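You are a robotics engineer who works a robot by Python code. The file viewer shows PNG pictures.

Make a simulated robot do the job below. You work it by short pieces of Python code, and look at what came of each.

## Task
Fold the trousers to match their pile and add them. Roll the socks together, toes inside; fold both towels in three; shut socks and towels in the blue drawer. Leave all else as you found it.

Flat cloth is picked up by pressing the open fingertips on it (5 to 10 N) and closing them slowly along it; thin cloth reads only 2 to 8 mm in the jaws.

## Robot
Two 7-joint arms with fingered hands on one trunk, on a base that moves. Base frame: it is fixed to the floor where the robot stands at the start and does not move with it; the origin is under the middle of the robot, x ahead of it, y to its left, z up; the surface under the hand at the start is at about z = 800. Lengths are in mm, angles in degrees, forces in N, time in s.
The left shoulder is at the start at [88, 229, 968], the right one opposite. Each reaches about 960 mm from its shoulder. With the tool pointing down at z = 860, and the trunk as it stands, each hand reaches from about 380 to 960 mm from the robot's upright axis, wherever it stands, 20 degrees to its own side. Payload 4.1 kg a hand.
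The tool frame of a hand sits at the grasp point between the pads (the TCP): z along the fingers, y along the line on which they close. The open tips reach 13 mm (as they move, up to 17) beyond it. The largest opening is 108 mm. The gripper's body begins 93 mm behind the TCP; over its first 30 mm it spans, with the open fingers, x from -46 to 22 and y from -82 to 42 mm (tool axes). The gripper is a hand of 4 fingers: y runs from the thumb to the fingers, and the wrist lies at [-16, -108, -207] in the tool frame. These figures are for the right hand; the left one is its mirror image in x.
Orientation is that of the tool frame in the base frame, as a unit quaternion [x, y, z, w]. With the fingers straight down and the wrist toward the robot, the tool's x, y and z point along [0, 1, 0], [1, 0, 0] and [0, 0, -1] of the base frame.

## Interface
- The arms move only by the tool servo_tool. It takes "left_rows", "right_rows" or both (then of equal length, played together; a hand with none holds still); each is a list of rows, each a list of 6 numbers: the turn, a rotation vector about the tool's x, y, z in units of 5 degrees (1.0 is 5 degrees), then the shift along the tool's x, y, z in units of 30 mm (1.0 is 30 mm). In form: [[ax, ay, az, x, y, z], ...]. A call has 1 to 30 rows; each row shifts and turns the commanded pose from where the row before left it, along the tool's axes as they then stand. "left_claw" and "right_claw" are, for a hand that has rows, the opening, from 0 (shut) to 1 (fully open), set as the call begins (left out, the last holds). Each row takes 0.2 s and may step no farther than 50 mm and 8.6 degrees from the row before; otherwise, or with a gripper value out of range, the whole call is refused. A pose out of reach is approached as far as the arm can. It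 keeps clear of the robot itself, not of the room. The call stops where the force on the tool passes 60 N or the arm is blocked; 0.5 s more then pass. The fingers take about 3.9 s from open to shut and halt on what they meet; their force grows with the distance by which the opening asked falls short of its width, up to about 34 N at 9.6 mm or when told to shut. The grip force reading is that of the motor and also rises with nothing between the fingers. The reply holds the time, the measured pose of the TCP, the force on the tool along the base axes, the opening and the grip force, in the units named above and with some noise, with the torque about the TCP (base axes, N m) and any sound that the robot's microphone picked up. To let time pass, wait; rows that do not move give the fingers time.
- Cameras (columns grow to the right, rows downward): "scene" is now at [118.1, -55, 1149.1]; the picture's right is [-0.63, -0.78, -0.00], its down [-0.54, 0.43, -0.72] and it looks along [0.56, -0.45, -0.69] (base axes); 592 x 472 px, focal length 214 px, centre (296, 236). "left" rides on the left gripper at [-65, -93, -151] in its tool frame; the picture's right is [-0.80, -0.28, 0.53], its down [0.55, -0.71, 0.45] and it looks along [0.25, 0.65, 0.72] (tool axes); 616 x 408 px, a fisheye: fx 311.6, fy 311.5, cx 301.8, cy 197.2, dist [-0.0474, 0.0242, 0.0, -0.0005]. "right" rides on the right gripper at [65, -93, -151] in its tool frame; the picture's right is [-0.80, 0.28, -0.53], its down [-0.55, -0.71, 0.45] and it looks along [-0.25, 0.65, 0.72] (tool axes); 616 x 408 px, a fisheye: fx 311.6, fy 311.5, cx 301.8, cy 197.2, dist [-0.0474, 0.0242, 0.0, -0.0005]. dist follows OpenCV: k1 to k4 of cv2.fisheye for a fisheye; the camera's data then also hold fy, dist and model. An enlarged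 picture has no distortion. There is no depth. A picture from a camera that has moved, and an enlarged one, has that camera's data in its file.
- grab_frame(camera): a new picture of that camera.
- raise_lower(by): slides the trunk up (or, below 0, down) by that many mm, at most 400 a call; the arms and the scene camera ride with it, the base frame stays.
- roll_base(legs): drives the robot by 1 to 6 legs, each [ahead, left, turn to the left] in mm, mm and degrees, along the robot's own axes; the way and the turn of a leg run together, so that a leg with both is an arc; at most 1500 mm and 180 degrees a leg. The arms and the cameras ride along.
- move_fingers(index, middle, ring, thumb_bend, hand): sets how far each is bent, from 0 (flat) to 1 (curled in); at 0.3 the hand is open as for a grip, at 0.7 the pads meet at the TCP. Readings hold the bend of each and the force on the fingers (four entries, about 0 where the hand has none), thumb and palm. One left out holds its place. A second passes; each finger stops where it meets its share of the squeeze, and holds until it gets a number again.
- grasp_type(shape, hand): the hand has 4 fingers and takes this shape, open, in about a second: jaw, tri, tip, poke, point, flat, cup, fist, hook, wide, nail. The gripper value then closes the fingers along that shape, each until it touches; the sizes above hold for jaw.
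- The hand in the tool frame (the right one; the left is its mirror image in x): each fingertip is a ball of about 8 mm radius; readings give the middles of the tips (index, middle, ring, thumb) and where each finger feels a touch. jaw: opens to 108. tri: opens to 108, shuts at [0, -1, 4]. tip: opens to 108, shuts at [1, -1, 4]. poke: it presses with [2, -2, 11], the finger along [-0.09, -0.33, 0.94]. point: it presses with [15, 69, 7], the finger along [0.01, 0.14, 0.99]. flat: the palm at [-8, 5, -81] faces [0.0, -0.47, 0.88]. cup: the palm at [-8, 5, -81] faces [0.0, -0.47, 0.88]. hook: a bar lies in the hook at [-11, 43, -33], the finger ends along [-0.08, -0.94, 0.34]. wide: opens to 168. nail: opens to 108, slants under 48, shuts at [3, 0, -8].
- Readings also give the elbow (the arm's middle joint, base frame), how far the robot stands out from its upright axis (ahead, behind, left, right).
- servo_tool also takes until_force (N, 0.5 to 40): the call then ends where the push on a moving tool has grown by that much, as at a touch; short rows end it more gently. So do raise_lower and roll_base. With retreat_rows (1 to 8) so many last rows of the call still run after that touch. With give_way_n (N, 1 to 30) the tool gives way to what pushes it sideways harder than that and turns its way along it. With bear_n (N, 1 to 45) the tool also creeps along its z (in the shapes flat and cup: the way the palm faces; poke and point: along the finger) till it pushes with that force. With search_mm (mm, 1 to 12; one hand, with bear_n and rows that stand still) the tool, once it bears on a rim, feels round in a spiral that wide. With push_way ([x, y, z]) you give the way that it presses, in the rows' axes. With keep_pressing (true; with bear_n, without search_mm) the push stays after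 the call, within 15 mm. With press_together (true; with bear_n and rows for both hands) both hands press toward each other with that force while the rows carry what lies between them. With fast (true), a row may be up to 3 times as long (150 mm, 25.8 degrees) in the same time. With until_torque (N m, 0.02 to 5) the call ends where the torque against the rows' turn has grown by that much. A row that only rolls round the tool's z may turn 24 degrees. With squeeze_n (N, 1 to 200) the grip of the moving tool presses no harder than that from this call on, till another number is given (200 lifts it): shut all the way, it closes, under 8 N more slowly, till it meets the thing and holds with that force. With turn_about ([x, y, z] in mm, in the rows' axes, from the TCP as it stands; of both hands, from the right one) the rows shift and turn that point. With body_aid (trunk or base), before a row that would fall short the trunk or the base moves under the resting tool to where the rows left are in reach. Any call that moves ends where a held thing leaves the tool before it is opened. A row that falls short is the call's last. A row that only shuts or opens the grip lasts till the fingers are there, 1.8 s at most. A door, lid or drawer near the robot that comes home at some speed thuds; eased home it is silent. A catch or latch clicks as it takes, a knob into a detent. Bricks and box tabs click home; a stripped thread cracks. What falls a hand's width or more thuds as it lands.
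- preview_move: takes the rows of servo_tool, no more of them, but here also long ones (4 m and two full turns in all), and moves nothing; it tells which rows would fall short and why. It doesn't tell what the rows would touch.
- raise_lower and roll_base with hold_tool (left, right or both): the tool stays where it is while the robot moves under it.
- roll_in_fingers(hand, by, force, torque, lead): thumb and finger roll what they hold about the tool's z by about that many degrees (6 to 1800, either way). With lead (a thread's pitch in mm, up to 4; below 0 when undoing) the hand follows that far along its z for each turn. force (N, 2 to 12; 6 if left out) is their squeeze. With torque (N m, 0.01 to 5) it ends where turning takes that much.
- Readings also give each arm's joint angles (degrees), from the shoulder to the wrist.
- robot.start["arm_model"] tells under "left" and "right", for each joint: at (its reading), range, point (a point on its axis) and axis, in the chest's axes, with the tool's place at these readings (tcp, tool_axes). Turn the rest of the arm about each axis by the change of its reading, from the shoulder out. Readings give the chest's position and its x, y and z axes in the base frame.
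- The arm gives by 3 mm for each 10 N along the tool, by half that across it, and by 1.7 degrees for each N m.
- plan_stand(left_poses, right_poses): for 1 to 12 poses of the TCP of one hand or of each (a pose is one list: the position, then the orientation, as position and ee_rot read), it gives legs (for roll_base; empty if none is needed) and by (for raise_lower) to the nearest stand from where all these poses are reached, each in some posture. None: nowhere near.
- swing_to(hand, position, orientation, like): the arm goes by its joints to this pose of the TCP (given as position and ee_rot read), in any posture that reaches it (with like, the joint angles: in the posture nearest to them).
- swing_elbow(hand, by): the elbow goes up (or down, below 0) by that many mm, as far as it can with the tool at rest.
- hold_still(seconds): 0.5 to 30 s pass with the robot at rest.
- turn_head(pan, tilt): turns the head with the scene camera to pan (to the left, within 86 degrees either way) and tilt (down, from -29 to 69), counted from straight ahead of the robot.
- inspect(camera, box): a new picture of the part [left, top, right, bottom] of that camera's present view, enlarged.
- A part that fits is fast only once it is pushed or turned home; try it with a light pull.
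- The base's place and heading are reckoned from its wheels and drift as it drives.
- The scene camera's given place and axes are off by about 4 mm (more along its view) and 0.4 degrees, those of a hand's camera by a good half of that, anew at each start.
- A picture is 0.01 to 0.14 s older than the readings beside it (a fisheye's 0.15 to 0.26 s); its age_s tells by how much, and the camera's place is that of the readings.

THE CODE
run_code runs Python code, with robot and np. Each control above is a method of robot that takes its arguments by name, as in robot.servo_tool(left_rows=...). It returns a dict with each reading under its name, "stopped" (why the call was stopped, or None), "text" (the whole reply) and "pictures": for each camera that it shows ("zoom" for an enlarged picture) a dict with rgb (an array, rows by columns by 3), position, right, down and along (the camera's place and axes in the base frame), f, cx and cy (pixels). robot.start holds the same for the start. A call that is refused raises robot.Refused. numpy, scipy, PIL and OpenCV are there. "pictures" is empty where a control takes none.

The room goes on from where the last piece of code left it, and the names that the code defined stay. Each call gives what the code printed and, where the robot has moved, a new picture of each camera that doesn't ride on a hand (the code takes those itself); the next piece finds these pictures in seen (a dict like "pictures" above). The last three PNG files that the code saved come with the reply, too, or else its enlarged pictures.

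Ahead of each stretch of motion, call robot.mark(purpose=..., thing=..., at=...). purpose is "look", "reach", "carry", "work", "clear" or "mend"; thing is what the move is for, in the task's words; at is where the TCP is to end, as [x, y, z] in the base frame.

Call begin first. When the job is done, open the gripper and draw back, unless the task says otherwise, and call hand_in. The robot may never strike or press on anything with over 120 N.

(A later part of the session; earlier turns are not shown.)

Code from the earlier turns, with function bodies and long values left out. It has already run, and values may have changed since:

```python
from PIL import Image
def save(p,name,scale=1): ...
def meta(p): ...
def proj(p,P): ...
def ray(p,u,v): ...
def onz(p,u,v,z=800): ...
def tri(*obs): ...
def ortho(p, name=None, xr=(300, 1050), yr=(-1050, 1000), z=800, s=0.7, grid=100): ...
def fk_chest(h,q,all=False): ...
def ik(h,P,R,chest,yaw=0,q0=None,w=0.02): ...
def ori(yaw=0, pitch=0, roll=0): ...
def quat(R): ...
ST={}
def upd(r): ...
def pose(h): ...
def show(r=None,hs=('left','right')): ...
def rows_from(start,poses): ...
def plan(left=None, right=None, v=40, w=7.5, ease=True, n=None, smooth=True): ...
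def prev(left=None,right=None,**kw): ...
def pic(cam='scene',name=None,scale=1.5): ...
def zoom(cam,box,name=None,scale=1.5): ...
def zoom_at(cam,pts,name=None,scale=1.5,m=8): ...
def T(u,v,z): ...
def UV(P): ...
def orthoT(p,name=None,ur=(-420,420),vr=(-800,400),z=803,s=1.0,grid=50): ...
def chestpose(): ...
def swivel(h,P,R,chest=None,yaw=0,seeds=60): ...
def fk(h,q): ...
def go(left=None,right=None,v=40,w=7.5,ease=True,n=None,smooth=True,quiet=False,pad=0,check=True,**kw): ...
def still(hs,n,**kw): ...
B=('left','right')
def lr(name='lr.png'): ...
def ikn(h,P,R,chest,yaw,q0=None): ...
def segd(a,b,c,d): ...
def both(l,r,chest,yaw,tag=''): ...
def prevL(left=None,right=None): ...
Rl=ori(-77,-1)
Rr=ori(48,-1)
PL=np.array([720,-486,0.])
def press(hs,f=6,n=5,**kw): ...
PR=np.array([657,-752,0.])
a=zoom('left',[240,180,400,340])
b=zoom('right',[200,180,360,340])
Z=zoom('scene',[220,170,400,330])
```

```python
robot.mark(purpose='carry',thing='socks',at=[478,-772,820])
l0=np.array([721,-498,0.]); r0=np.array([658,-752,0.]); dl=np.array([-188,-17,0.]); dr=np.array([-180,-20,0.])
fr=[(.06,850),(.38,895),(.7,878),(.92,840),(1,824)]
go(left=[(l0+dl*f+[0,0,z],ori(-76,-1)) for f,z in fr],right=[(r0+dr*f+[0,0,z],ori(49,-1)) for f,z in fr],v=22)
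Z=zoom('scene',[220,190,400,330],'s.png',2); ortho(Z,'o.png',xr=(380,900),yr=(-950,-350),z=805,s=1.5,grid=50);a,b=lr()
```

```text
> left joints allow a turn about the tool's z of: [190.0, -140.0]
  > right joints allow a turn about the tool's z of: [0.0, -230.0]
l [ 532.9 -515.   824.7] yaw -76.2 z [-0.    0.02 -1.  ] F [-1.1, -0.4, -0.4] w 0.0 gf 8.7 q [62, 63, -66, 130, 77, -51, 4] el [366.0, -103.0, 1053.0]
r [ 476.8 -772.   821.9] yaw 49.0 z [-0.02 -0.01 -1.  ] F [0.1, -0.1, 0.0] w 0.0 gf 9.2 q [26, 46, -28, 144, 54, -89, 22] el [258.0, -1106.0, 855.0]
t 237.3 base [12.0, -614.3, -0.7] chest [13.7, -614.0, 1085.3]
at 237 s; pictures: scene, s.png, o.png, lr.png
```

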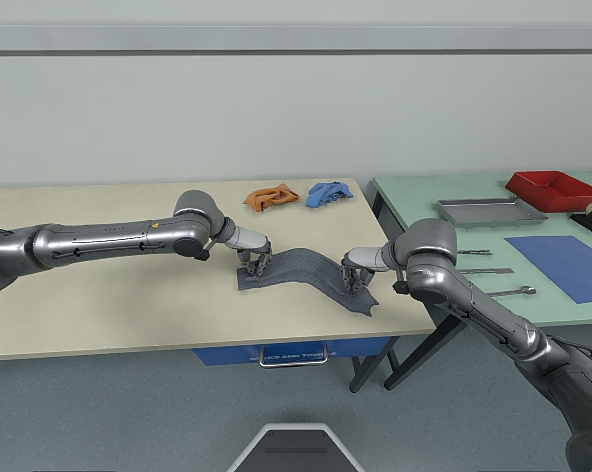

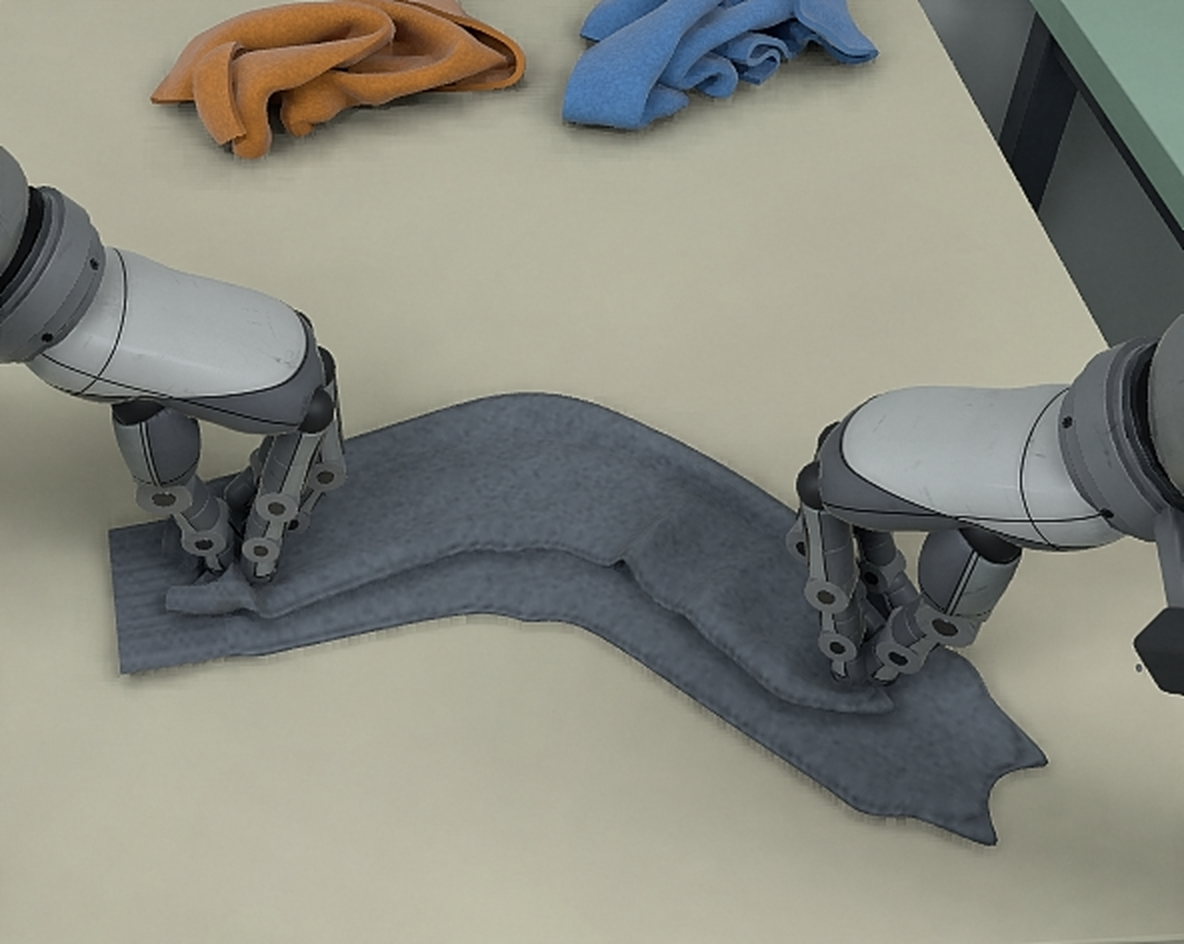

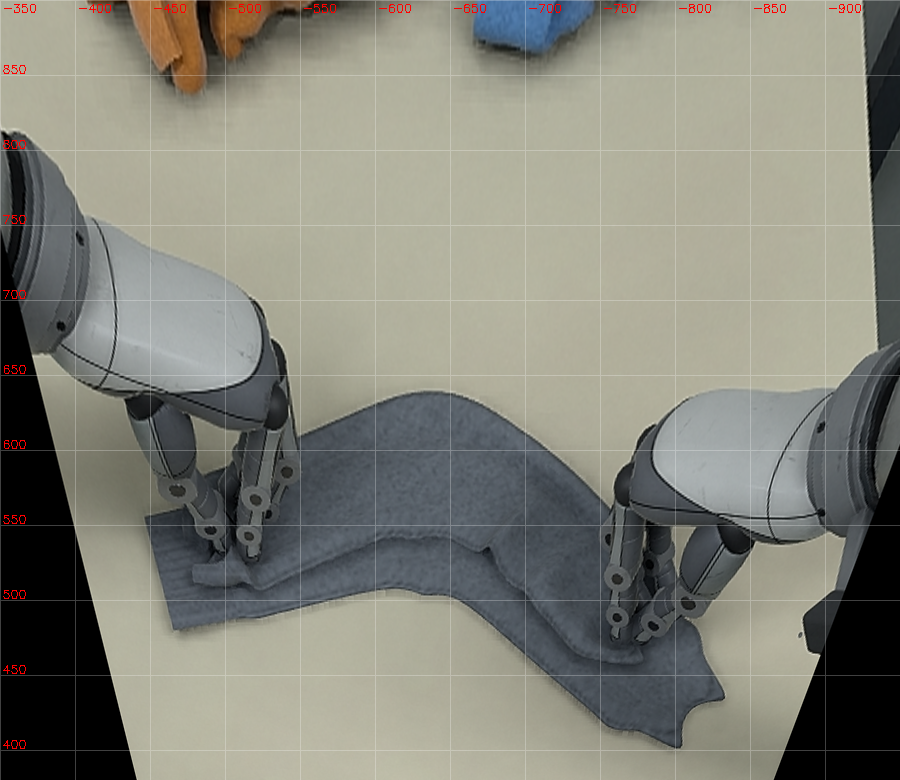

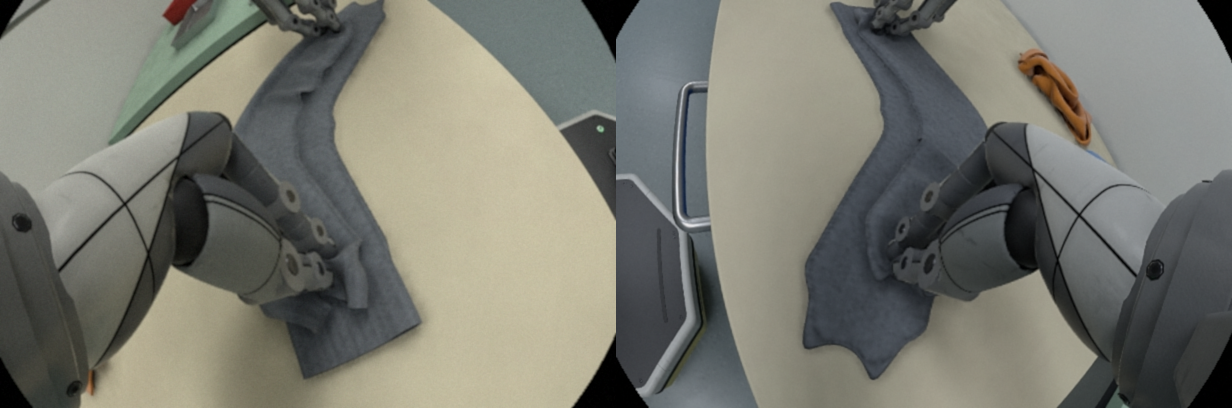

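```python
show(robot.roll_base(legs=[[-110,-40,0]],hold_tool='both'))
if ST['right_elbow'][2]<980: show(robot.swing_elbow(hand='right',by=1010-ST['right_elbow'][2]),['right'])
go(left=[([527,-508,838],None),([512,-497,832],None)],right=[([470,-779,836],None),([450,-793,830],None)],v=10)
Z=zoom('scene',[220,180,400,310],'s.png',2); ortho(Z,'o.png',xr=(380,900),yr=(-950,-350),z=805,s=1.5,grid=50);a,b=lr()
```

```text
l [ 534.8 -513.8  824.2] yaw -76.2 z [-0.    0.02 -1.  ] F [-1.7, -1.3, 0.3] w 0.0 gf 8.6 q [65, 59, -64, 108, 94, -54, -18] el [280.0, -164.0, 1057.0]
r [ 478.9 -770.3  822.1] yaw 49.0 z [-0.02 -0.02 -1.  ] F [-1.1, 0.3, -0.1] w 0.0 gf 9.1 q [39, 39, -33, 124, 54, -85, 16] el [225.0, -1091.0, 872.0]
t 241.0 base [-101.0, -652.5, -1.0] chest [-94.4, -650.9, 1085.2]
r [ 478.8 -770.6  822.4] yaw 49.0 z [-0.02 -0.02 -1.  ] F [-1.1, 0.3, -0.3] w 0.0 gf 8.4 q [56, 57, -60, 126, 59, -62, 31] el [247.0, -1155.0, 1004.0]
t 242.2 base [-101.0, -652.5, -1.0] chest [-94.3, -651.1, 1084.9]
  > left joints allow a turn about the tool's z of: [170.0, -160.0]
  > right joints allow a turn about the tool's z of: [120.0, -210.0]
l [ 512.  -496.5  832.3] yaw -76.2 z [-0.    0.02 -1.  ] F [-0.4, -2.4, -1.2] w 0.0 gf 8.9 q [64, 63, -62, 113, 94, -54, -17] el [261.0, -143.0, 1064.0]
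r [ 450.5 -792.9  830. ] yaw 49.1 z [-0.02 -0.01 -1.  ] F [-1.2, 0.8, -1.7] w 0.0 gf 9.2 q [53, 62, -58, 131, 59, -61, 32] el [223.0, -1180.0, 1014.0]
t 243.9 base [-101.0, -652.5, -1.0] chest [-94.5, -651.1, 1085.0]
at 244 s; pictures: scene, s.png, o.png, lr.png
```

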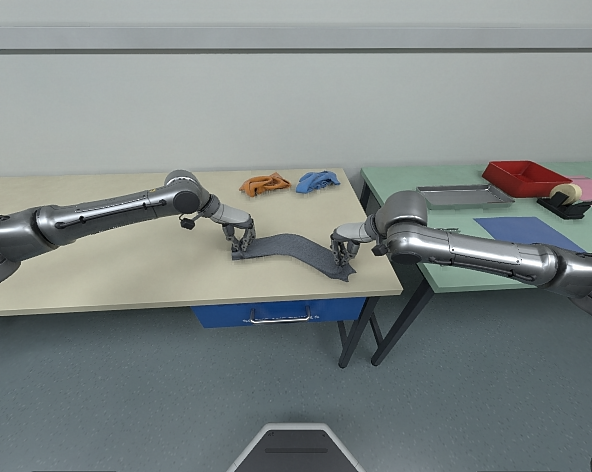

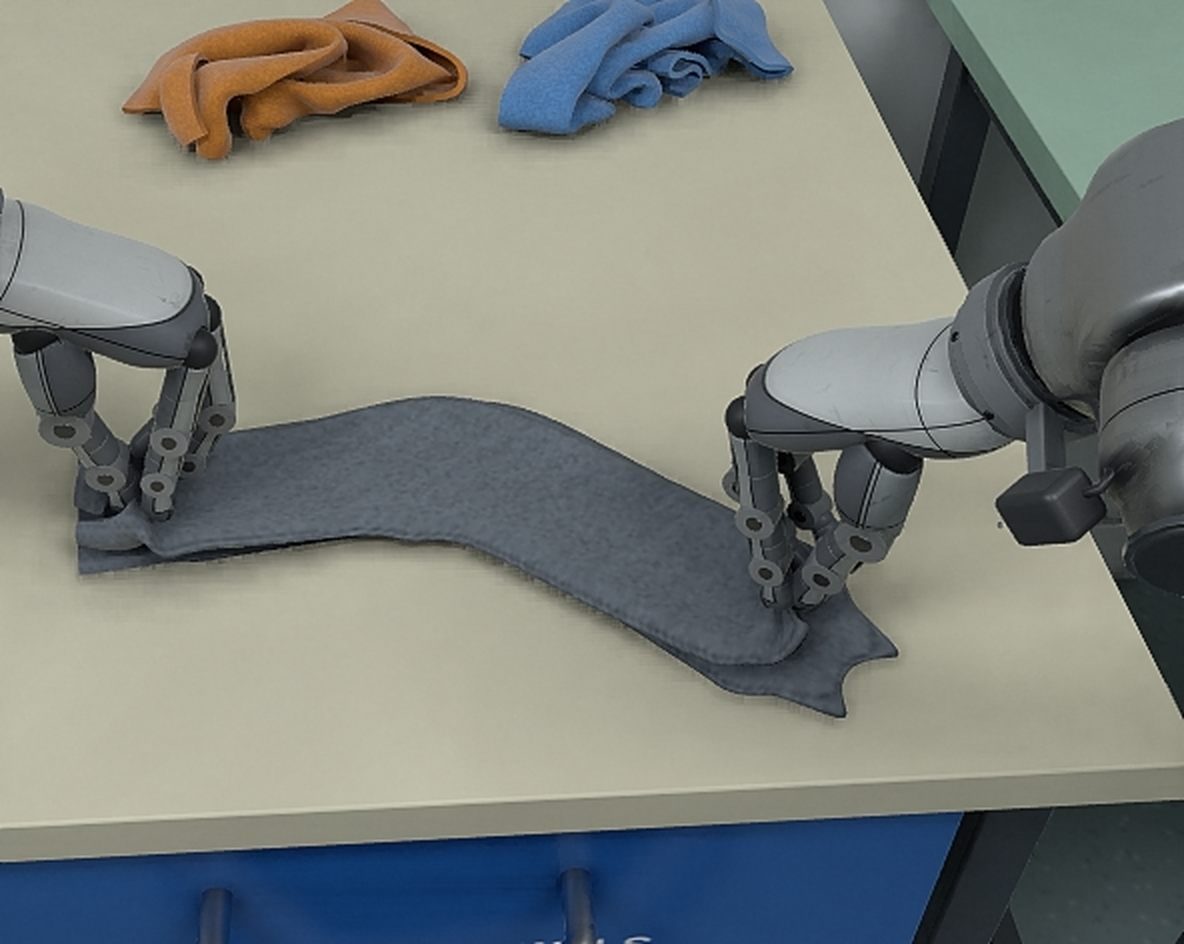

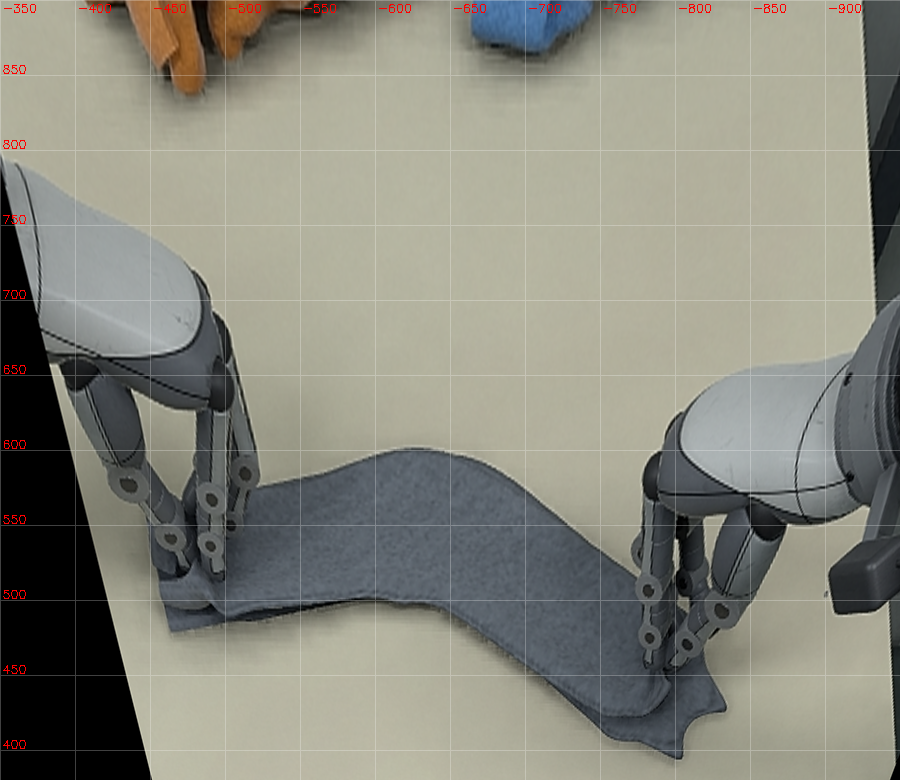

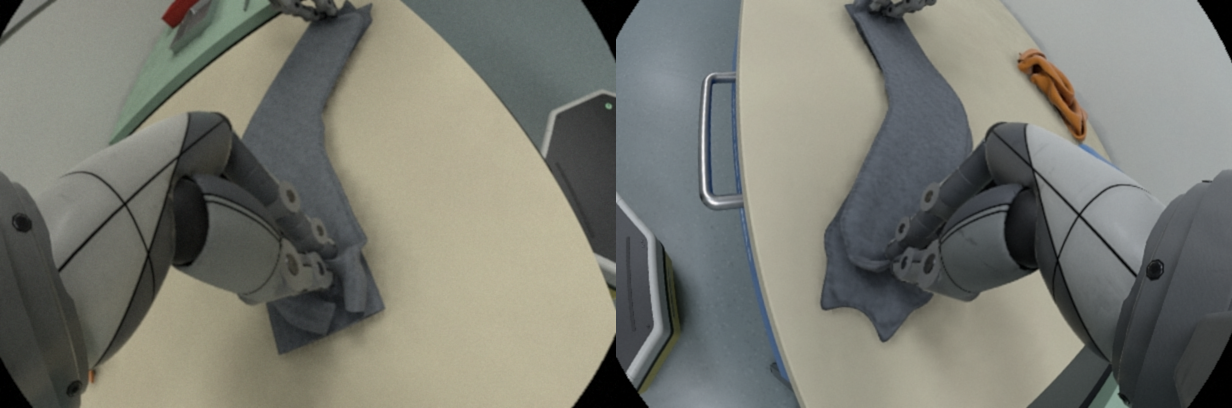

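```python
robot.mark(purpose='clear',thing='socks',at=[430,-815,880])
go(left=[([513,-497,821],None)],right=[([448,-796,821],None)],n=2,quiet=True)
go(left=[([513,-497,822],None)],right=[([448,-796,822],None)],n=6,left_claw=.36,right_claw=.36,quiet=True)
go(left=[([513,-495,850],None),([520,-470,900],ori(-76,0))],right=[([447,-797,850],None),([425,-820,890],ori(47,8))],v=25)
Z=zoom('scene',[220,200,380,300],'s.png',2); a,b=lr()
kw=dict(xr=(360,660),yr=(-900,-400),z=805,s=1.4,grid=50)
Image.fromarray(np.hstack([ortho(Z,None,**kw),ortho(b,None,**kw)])).save('o.png')
```

```text
> left joints allow a turn about the tool's z of: [160.0, -170.0]
  > right joints allow a turn about the tool's z of: [20.0, -220.0]
l [ 520.  -469.9  900. ] yaw -76.2 z [ 0.   -0.01 -1.  ] F [-0.1, -1.1, -2.2] w 38.0 gf 0.0 q [68, 68, -58, 111, 104, -59, -21] el [250.0, -130.0, 1099.0]
r [ 425.2 -820.2  890.2] yaw 46.9 z [ 0.1   0.1  -0.99] F [-1.6, -1.8, -1.3] w 37.6 gf 0.0 q [48, 73, -49, 141, 58, -54, 35] el [166.0, -1224.0, 1043.0]
t 248.5 base [-101.0, -652.5, -1.0] chest [-94.6, -651.1, 1084.2]
at 248 s; pictures: scene, s.png, lr.png, o.png
```

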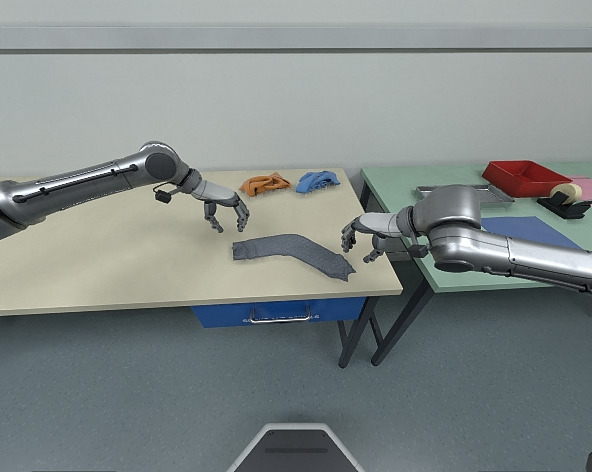

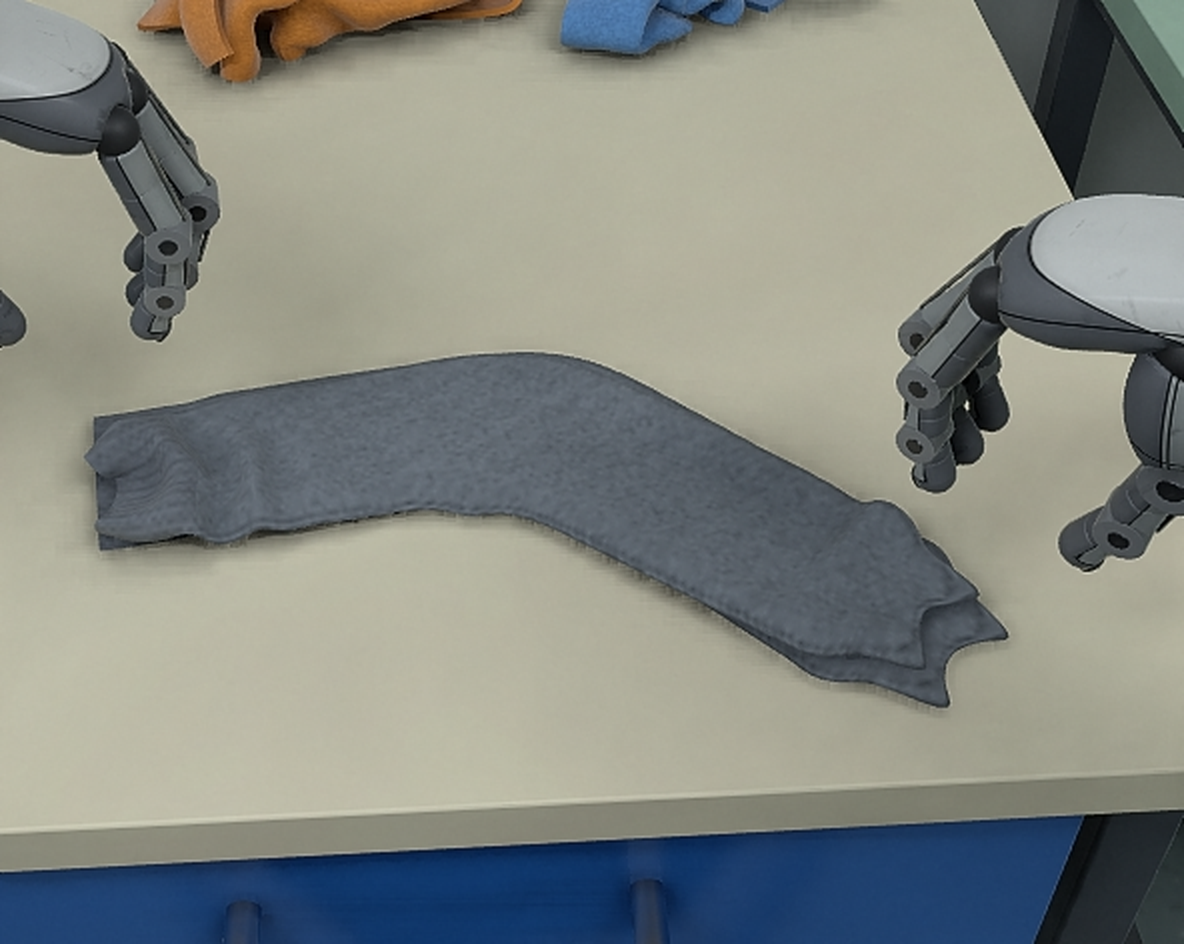

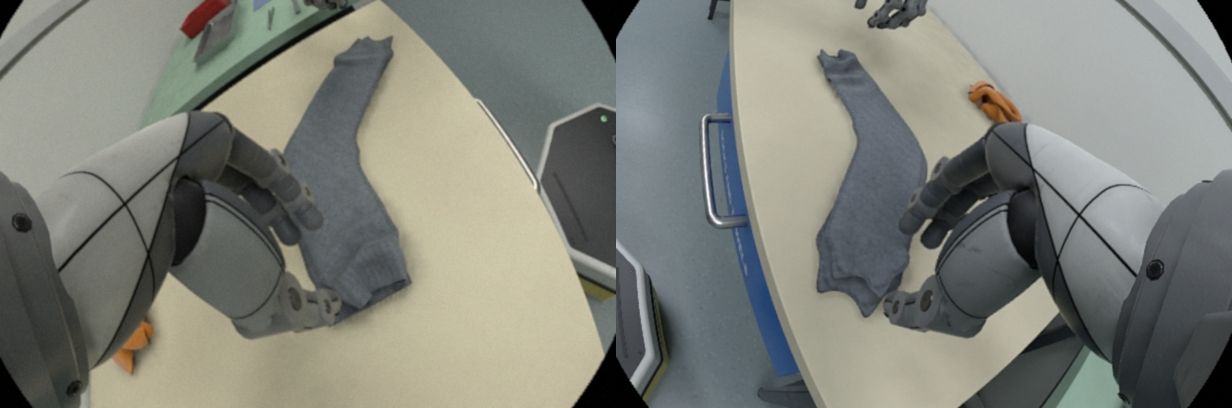

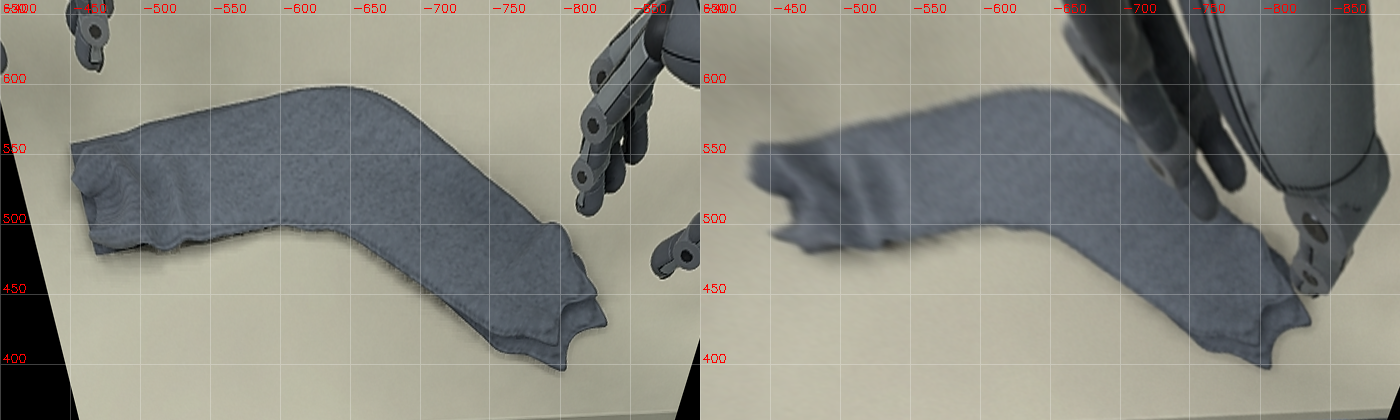

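```python
N0=np.array([424,-809,0.]); A1=50
def SP(s,z,t=0,o=None,a=None):
    o=N0 if o is None else o; a=np.radians(A1 if a is None else a)
    return np.array([o[0]+s*np.cos(a)-t*np.sin(a),o[1]+s*np.sin(a)+t*np.cos(a),z])
robot.mark(purpose='reach',thing='socks',at=SP(25,816).tolist())
Rl=ori(A1-180,-2)
go(left=[([500,-620,905],ori(-100,0)),(SP(28,865),Rl),(SP(25,824),Rl)],right=[([440,-940,930],ori(60,5)),([450,-1030,950],ori(75,0)),([450,-1032,950],ori(75,0))],v=35,left_claw=.33,quiet=True)
press(['left'],6)
a=zoom('left',[220,150,420,350])
still(['left'],6,bear_n=6,left_claw=0,squeeze_n=8)
b=zoom('left',[220,150,420,350]);Image.fromarray(np.hstack([a['rgb'],b['rgb']])).save('z.png')
Z=zoom('scene',[290,220,380,300],'s.png',1.5); a,b=lr()
```

```text
> left joints allow a turn about the tool's z of: [130.0, -200.0]
l [ 440.9 -789.4  814.7] yaw -129.8 z [ 0.02  0.03 -1.  ] F [-2.9, -0.5, 7.4] w 36.0 gf 0.0 q [77, 21, -66, 88, 106, -73, -52] el [373.0, -408.0, 1031.0]
t 253.5 base [-101.0, -652.5, -1.0] chest [-95.3, -653.2, 1085.6]
  > left joints allow a turn about the tool's z of: [130.0, -200.0]
l [ 441.7 -788.7  815.4] yaw -129.8 z [ 0.02  0.04 -1.  ] F [-1.8, -1.3, 5.4] w 0.0 gf 8.0 q [77, 21, -66, 88, 105, -73, -52] el [373.0, -408.0, 1032.0]
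t 257.2 base [-101.0, -652.5, -1.0] chest [-95.1, -653.2, 1085.6]
    left finger forces [0.0, 0.0, 0.0, 0.1, 0.0, 0.0] tips [[-9.5, 4.8, 5.7], [10.2, 5.2, 4.6], [27.9, 0.1, 1.6], [0.5, -11.3, 3.9]]
at 257 s; pictures: scene, z.png, s.png, lr.png
```

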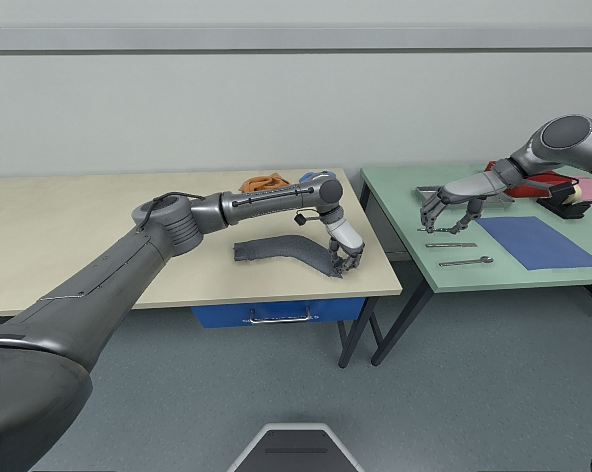

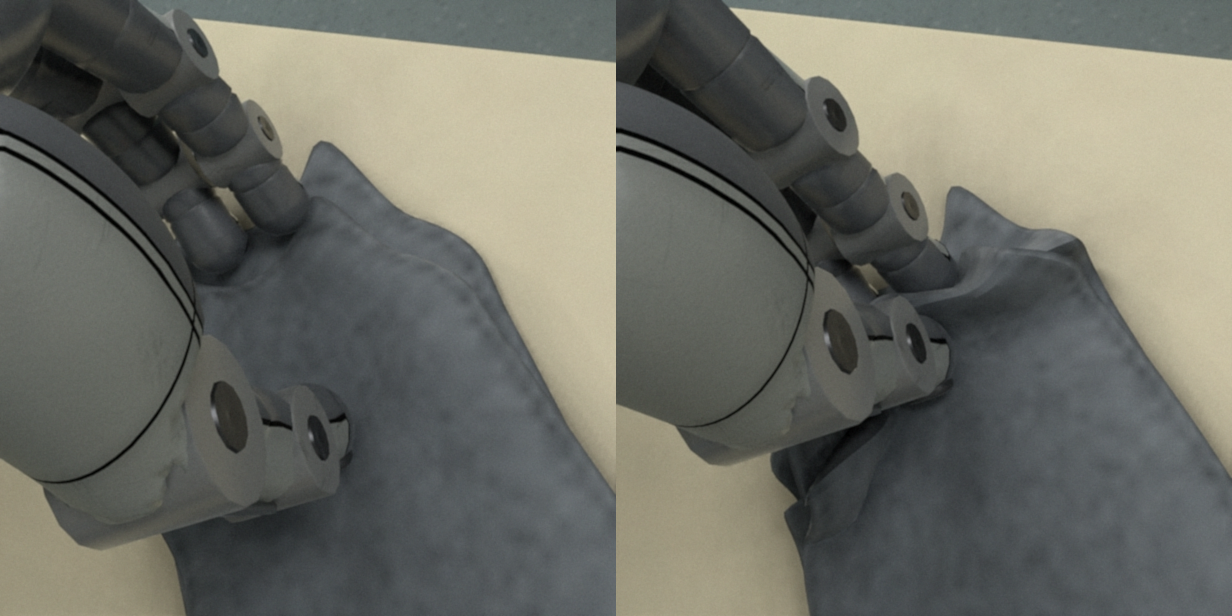

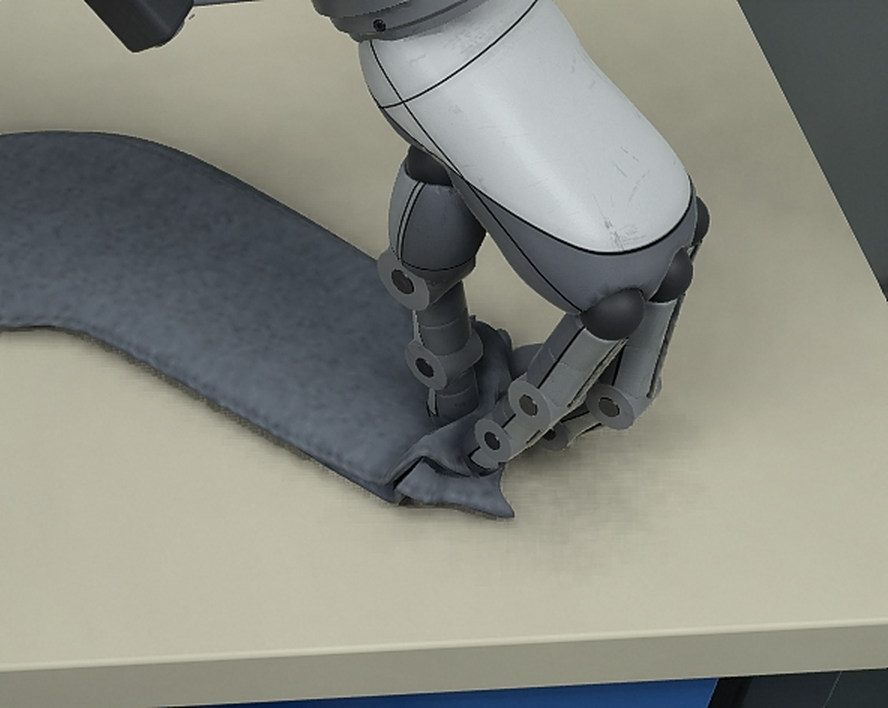

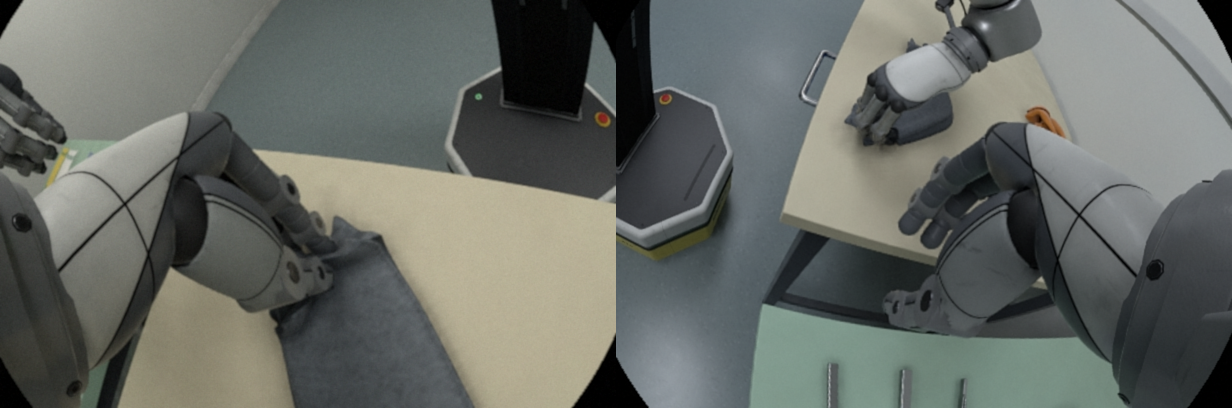

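```python
robot.mark(purpose='work',thing='socks',at=SP(80,830).tolist())
go(left=[(SP(32,838),ori(A1-180,5)),(SP(58,846),ori(A1-180,22)),(SP(80,832),ori(A1-180,35))],v=12,w=5)
a=zoom('left',[220,130,440,350]);b=zoom('right',[200,70,360,170]);save(a,'z0.png',1.3);save(b,'z1.png',1.3)
Z=zoom('scene',[290,220,380,300],'s.png',1.5)
```

```text
> left joints allow a turn about the tool's z of: [50.0, -70.0]
l [ 474.9 -748.   828.6] yaw -129.9 z [-0.37 -0.44 -0.82] F [-3.7, -1.2, -0.5] w 0.0 gf 8.3 q [64, 20, -45, 65, 129, -87, -78] el [350.0, -383.0, 955.0]
t 259.7 base [-101.0, -652.5, -1.0] chest [-94.4, -653.1, 1085.5]
at 260 s; pictures: scene, z0.png, z1.png, s.png
```

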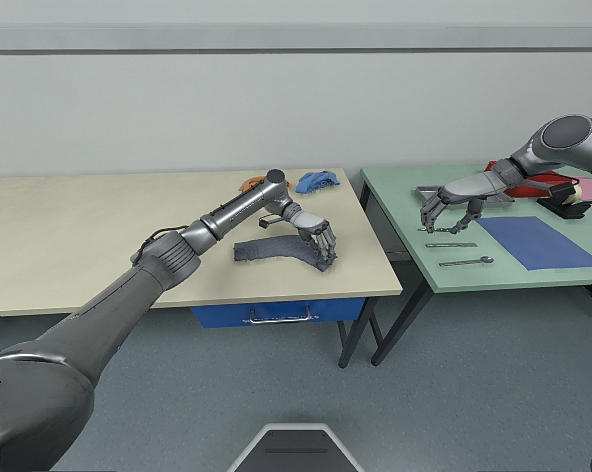

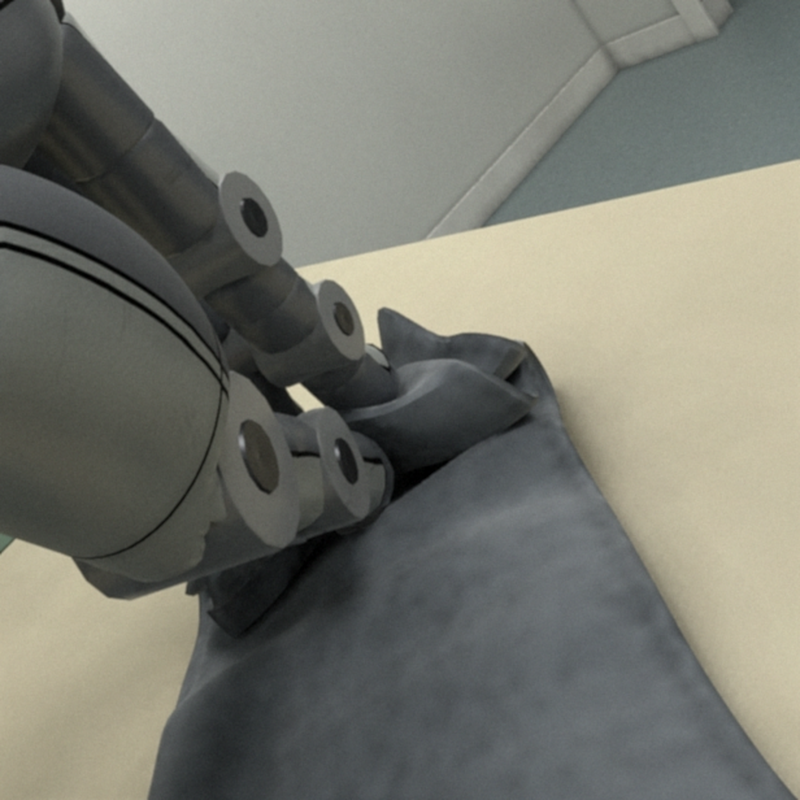

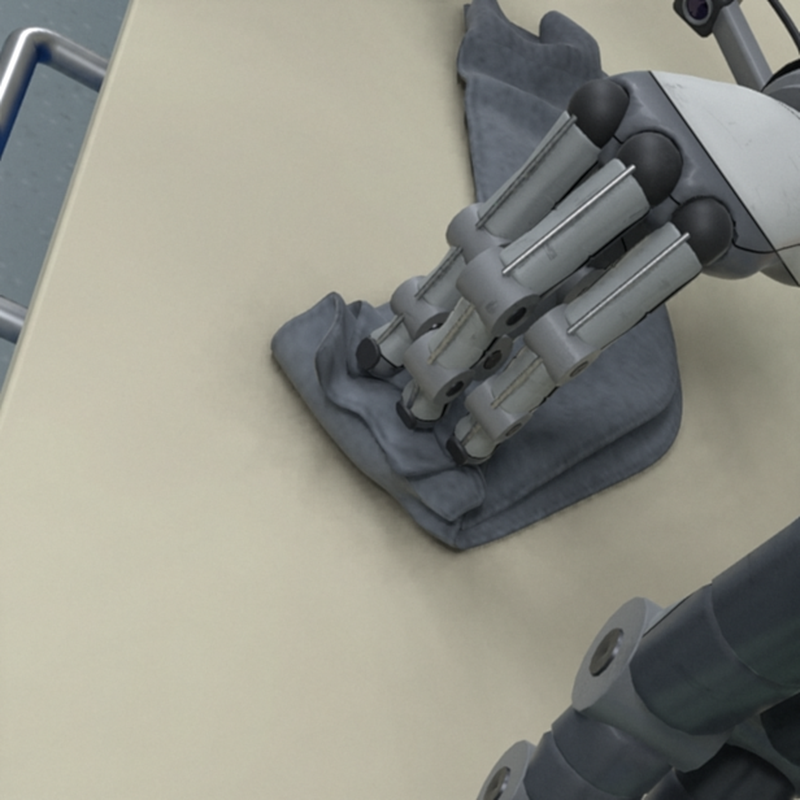

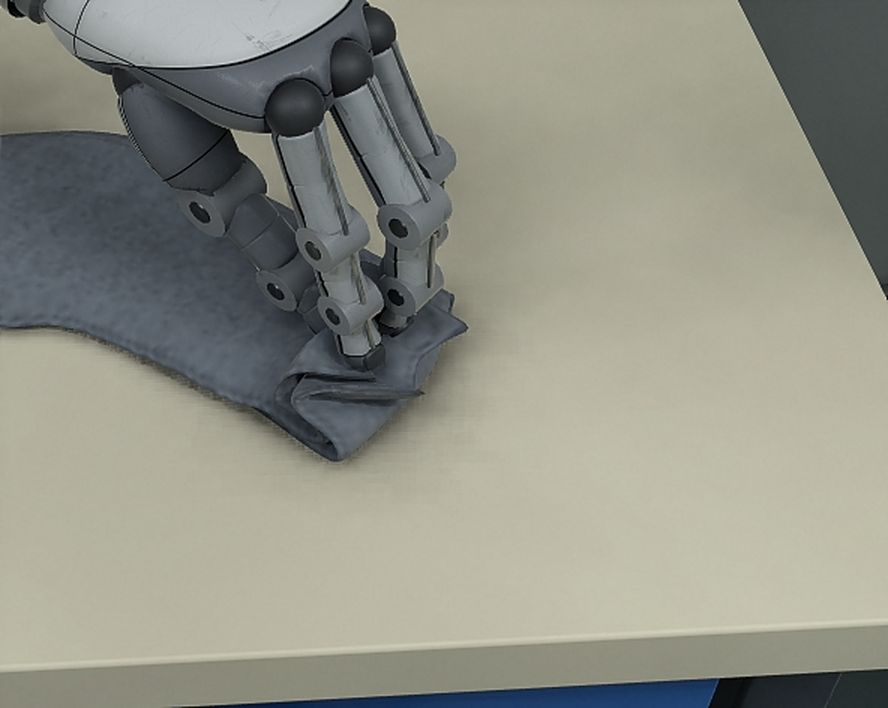

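```python
go(left=[(SP(86,838),ori(A1-180,22))],n=6,left_claw=.4,quiet=True)
go(left=[(SP(88,858),ori(A1-180,10)),(SP(65,880),ori(A1-180,-22))],v=15,w=7)
def sockpics():
    a=zoom('left',[200,130,480,408]);b=zoom('right',[190,60,370,180]);
    Z=zoom('scene',[260,215,370,295]); 
    Image.fromarray(np.hstack([a['rgb'],b['rgb']])).save('z.png'); save(Z,'s.png',1.6)
    kw=dict(xr=(380,660),yr=(-870,-500),z=812,s=1.7,grid=50)
    Image.fromarray(np.hstack([ortho(Z,None,**kw),ortho(pic('left'),None,**kw)])).save('o.png'); return a,b,Z
a,b,Z=sockpics()
```

```text
> left joints allow a turn about the tool's z of: [90.0, -190.0]
l [ 465.6 -759.2  880.8] yaw -130.2 z [ 0.24  0.29 -0.93] F [0.7, 0.3, -2.1] w 41.6 gf 0.0 q [88, 22, -69, 92, 100, -82, -43] el [381.0, -423.0, 1107.0]
t 263.5 base [-101.0, -652.5, -1.0] chest [-94.5, -653.4, 1086.1]
at 263 s; pictures: scene, z.png, s.png, o.png
```

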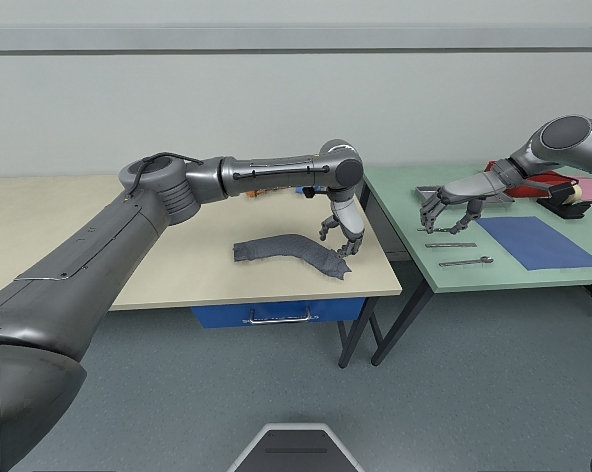

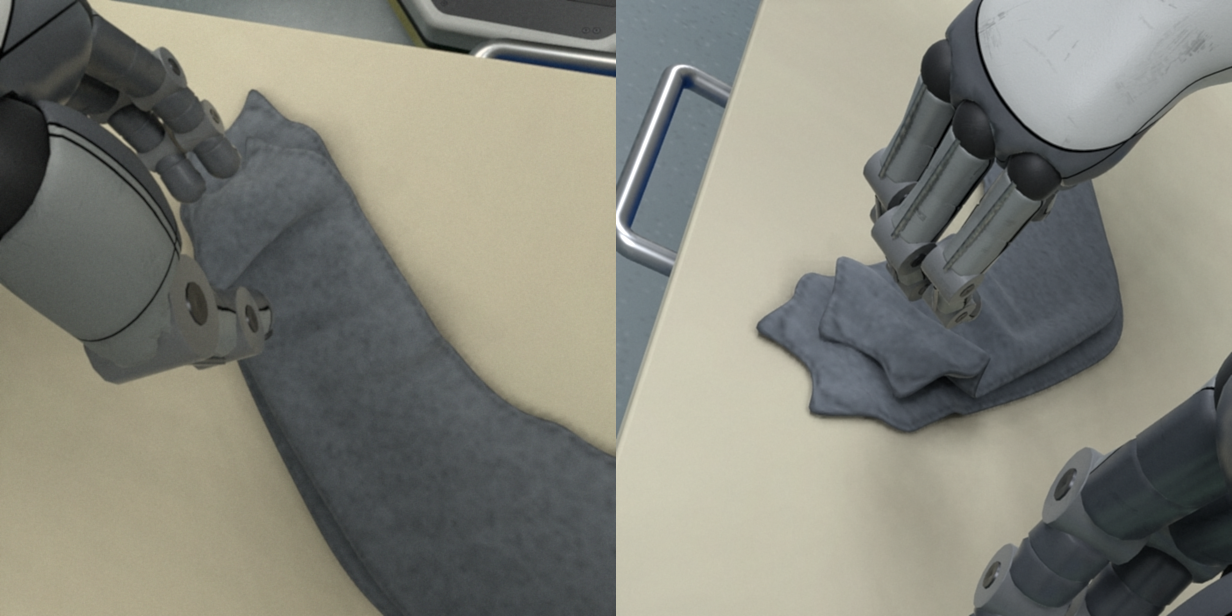

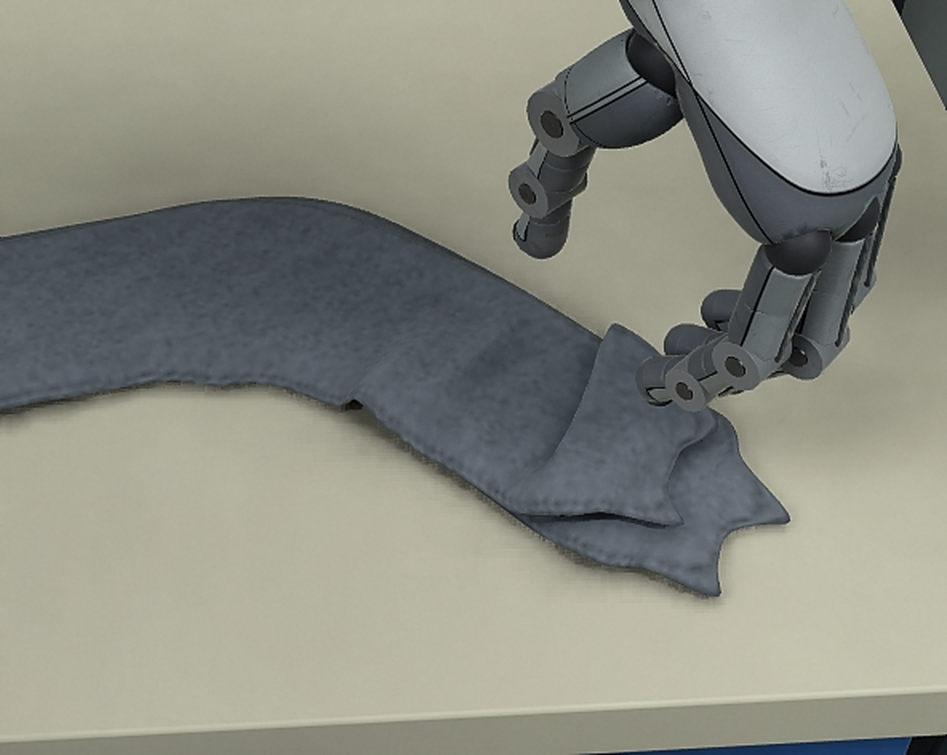

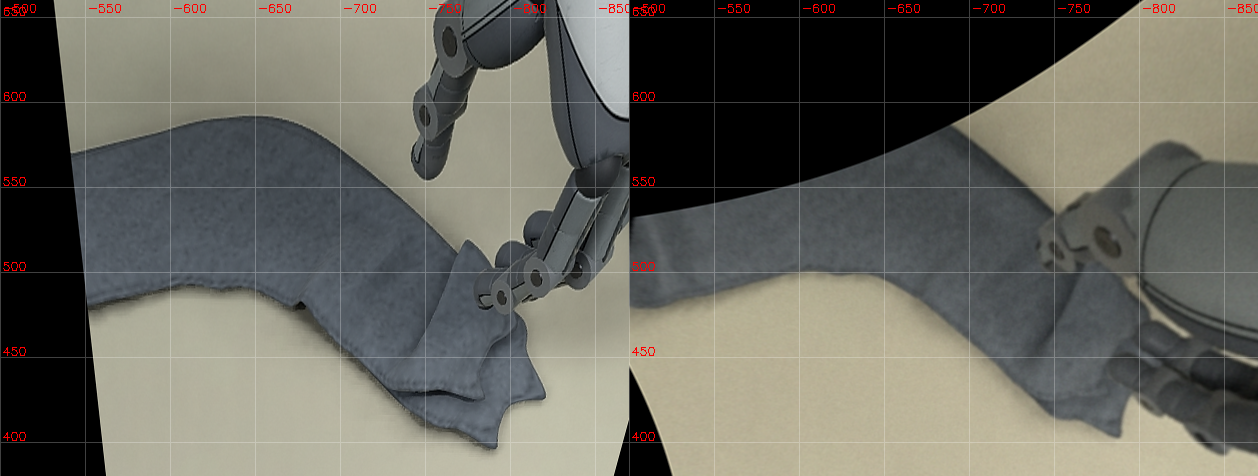

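```python
robot.mark(purpose='mend',thing='socks',at=SP(100,830).tolist())
N0=np.array([426,-798,0.])
Rl=ori(A1-180,-5)
go(left=[(SP(28,850),Rl),(SP(26,826),Rl)],v=22,left_claw=.33,quiet=True)
press(['left'],6)
still(['left'],6,bear_n=6,left_claw=0,squeeze_n=8)
robot.mark(purpose='work',thing='socks',at=SP(100,830).tolist())
go(left=[(SP(34,840),ori(A1-180,-3)),(SP(65,852),ori(A1-180,0)),(SP(98,833),ori(A1-180,-5))],v=12,w=5)
a,b,Z=sockpics()
```

```text
> left joints allow a turn about the tool's z of: [130.0, -200.0]
l [ 442.4 -778.1  815.5] yaw -130.3 z [ 0.05  0.06 -1.  ] F [-2.0, -2.0, 6.2] w 36.4 gf 0.0 q [77, 22, -66, 90, 104, -74, -51] el [374.0, -402.0, 1034.0]
t 266.4 base [-101.0, -652.5, -1.0] chest [-95.5, -653.3, 1085.7]
  > left joints allow a turn about the tool's z of: [130.0, -200.0]
l [ 443.9 -777.1  815.3] yaw -130.2 z [ 0.06  0.07 -1.  ] F [0.2, 0.9, 6.5] w 0.0 gf 8.4 q [78, 22, -66, 90, 103, -74, -50] el [374.0, -402.0, 1035.0]
t 269.9 base [-101.0, -652.5, -1.0] chest [-95.1, -653.1, 1085.5]
    left finger forces [0.1, 0.0, 0.1, 0.0, 0.0, 0.1] tips [[-8.6, 5.3, 4.8], [8.7, 2.1, 5.2], [27.8, -0.4, 1.3], [0.0, -13.8, 3.8]]
  > left joints allow a turn about the tool's z of: [130.0, -200.0]
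l [ 488.5 -722.9  829.8] yaw -129.9 z [ 0.05  0.06 -1.  ] F [-0.5, -1.3, -0.2] w 0.0 gf 8.0 q [77, 26, -62, 86, 107, -80, -58] el [372.0, -371.0, 1040.0]
t 272.4 base [-101.0, -652.5, -1.0] chest [-94.4, -653.2, 1085.6]
at 272 s; pictures: scene, z.png, s.png, o.png
```

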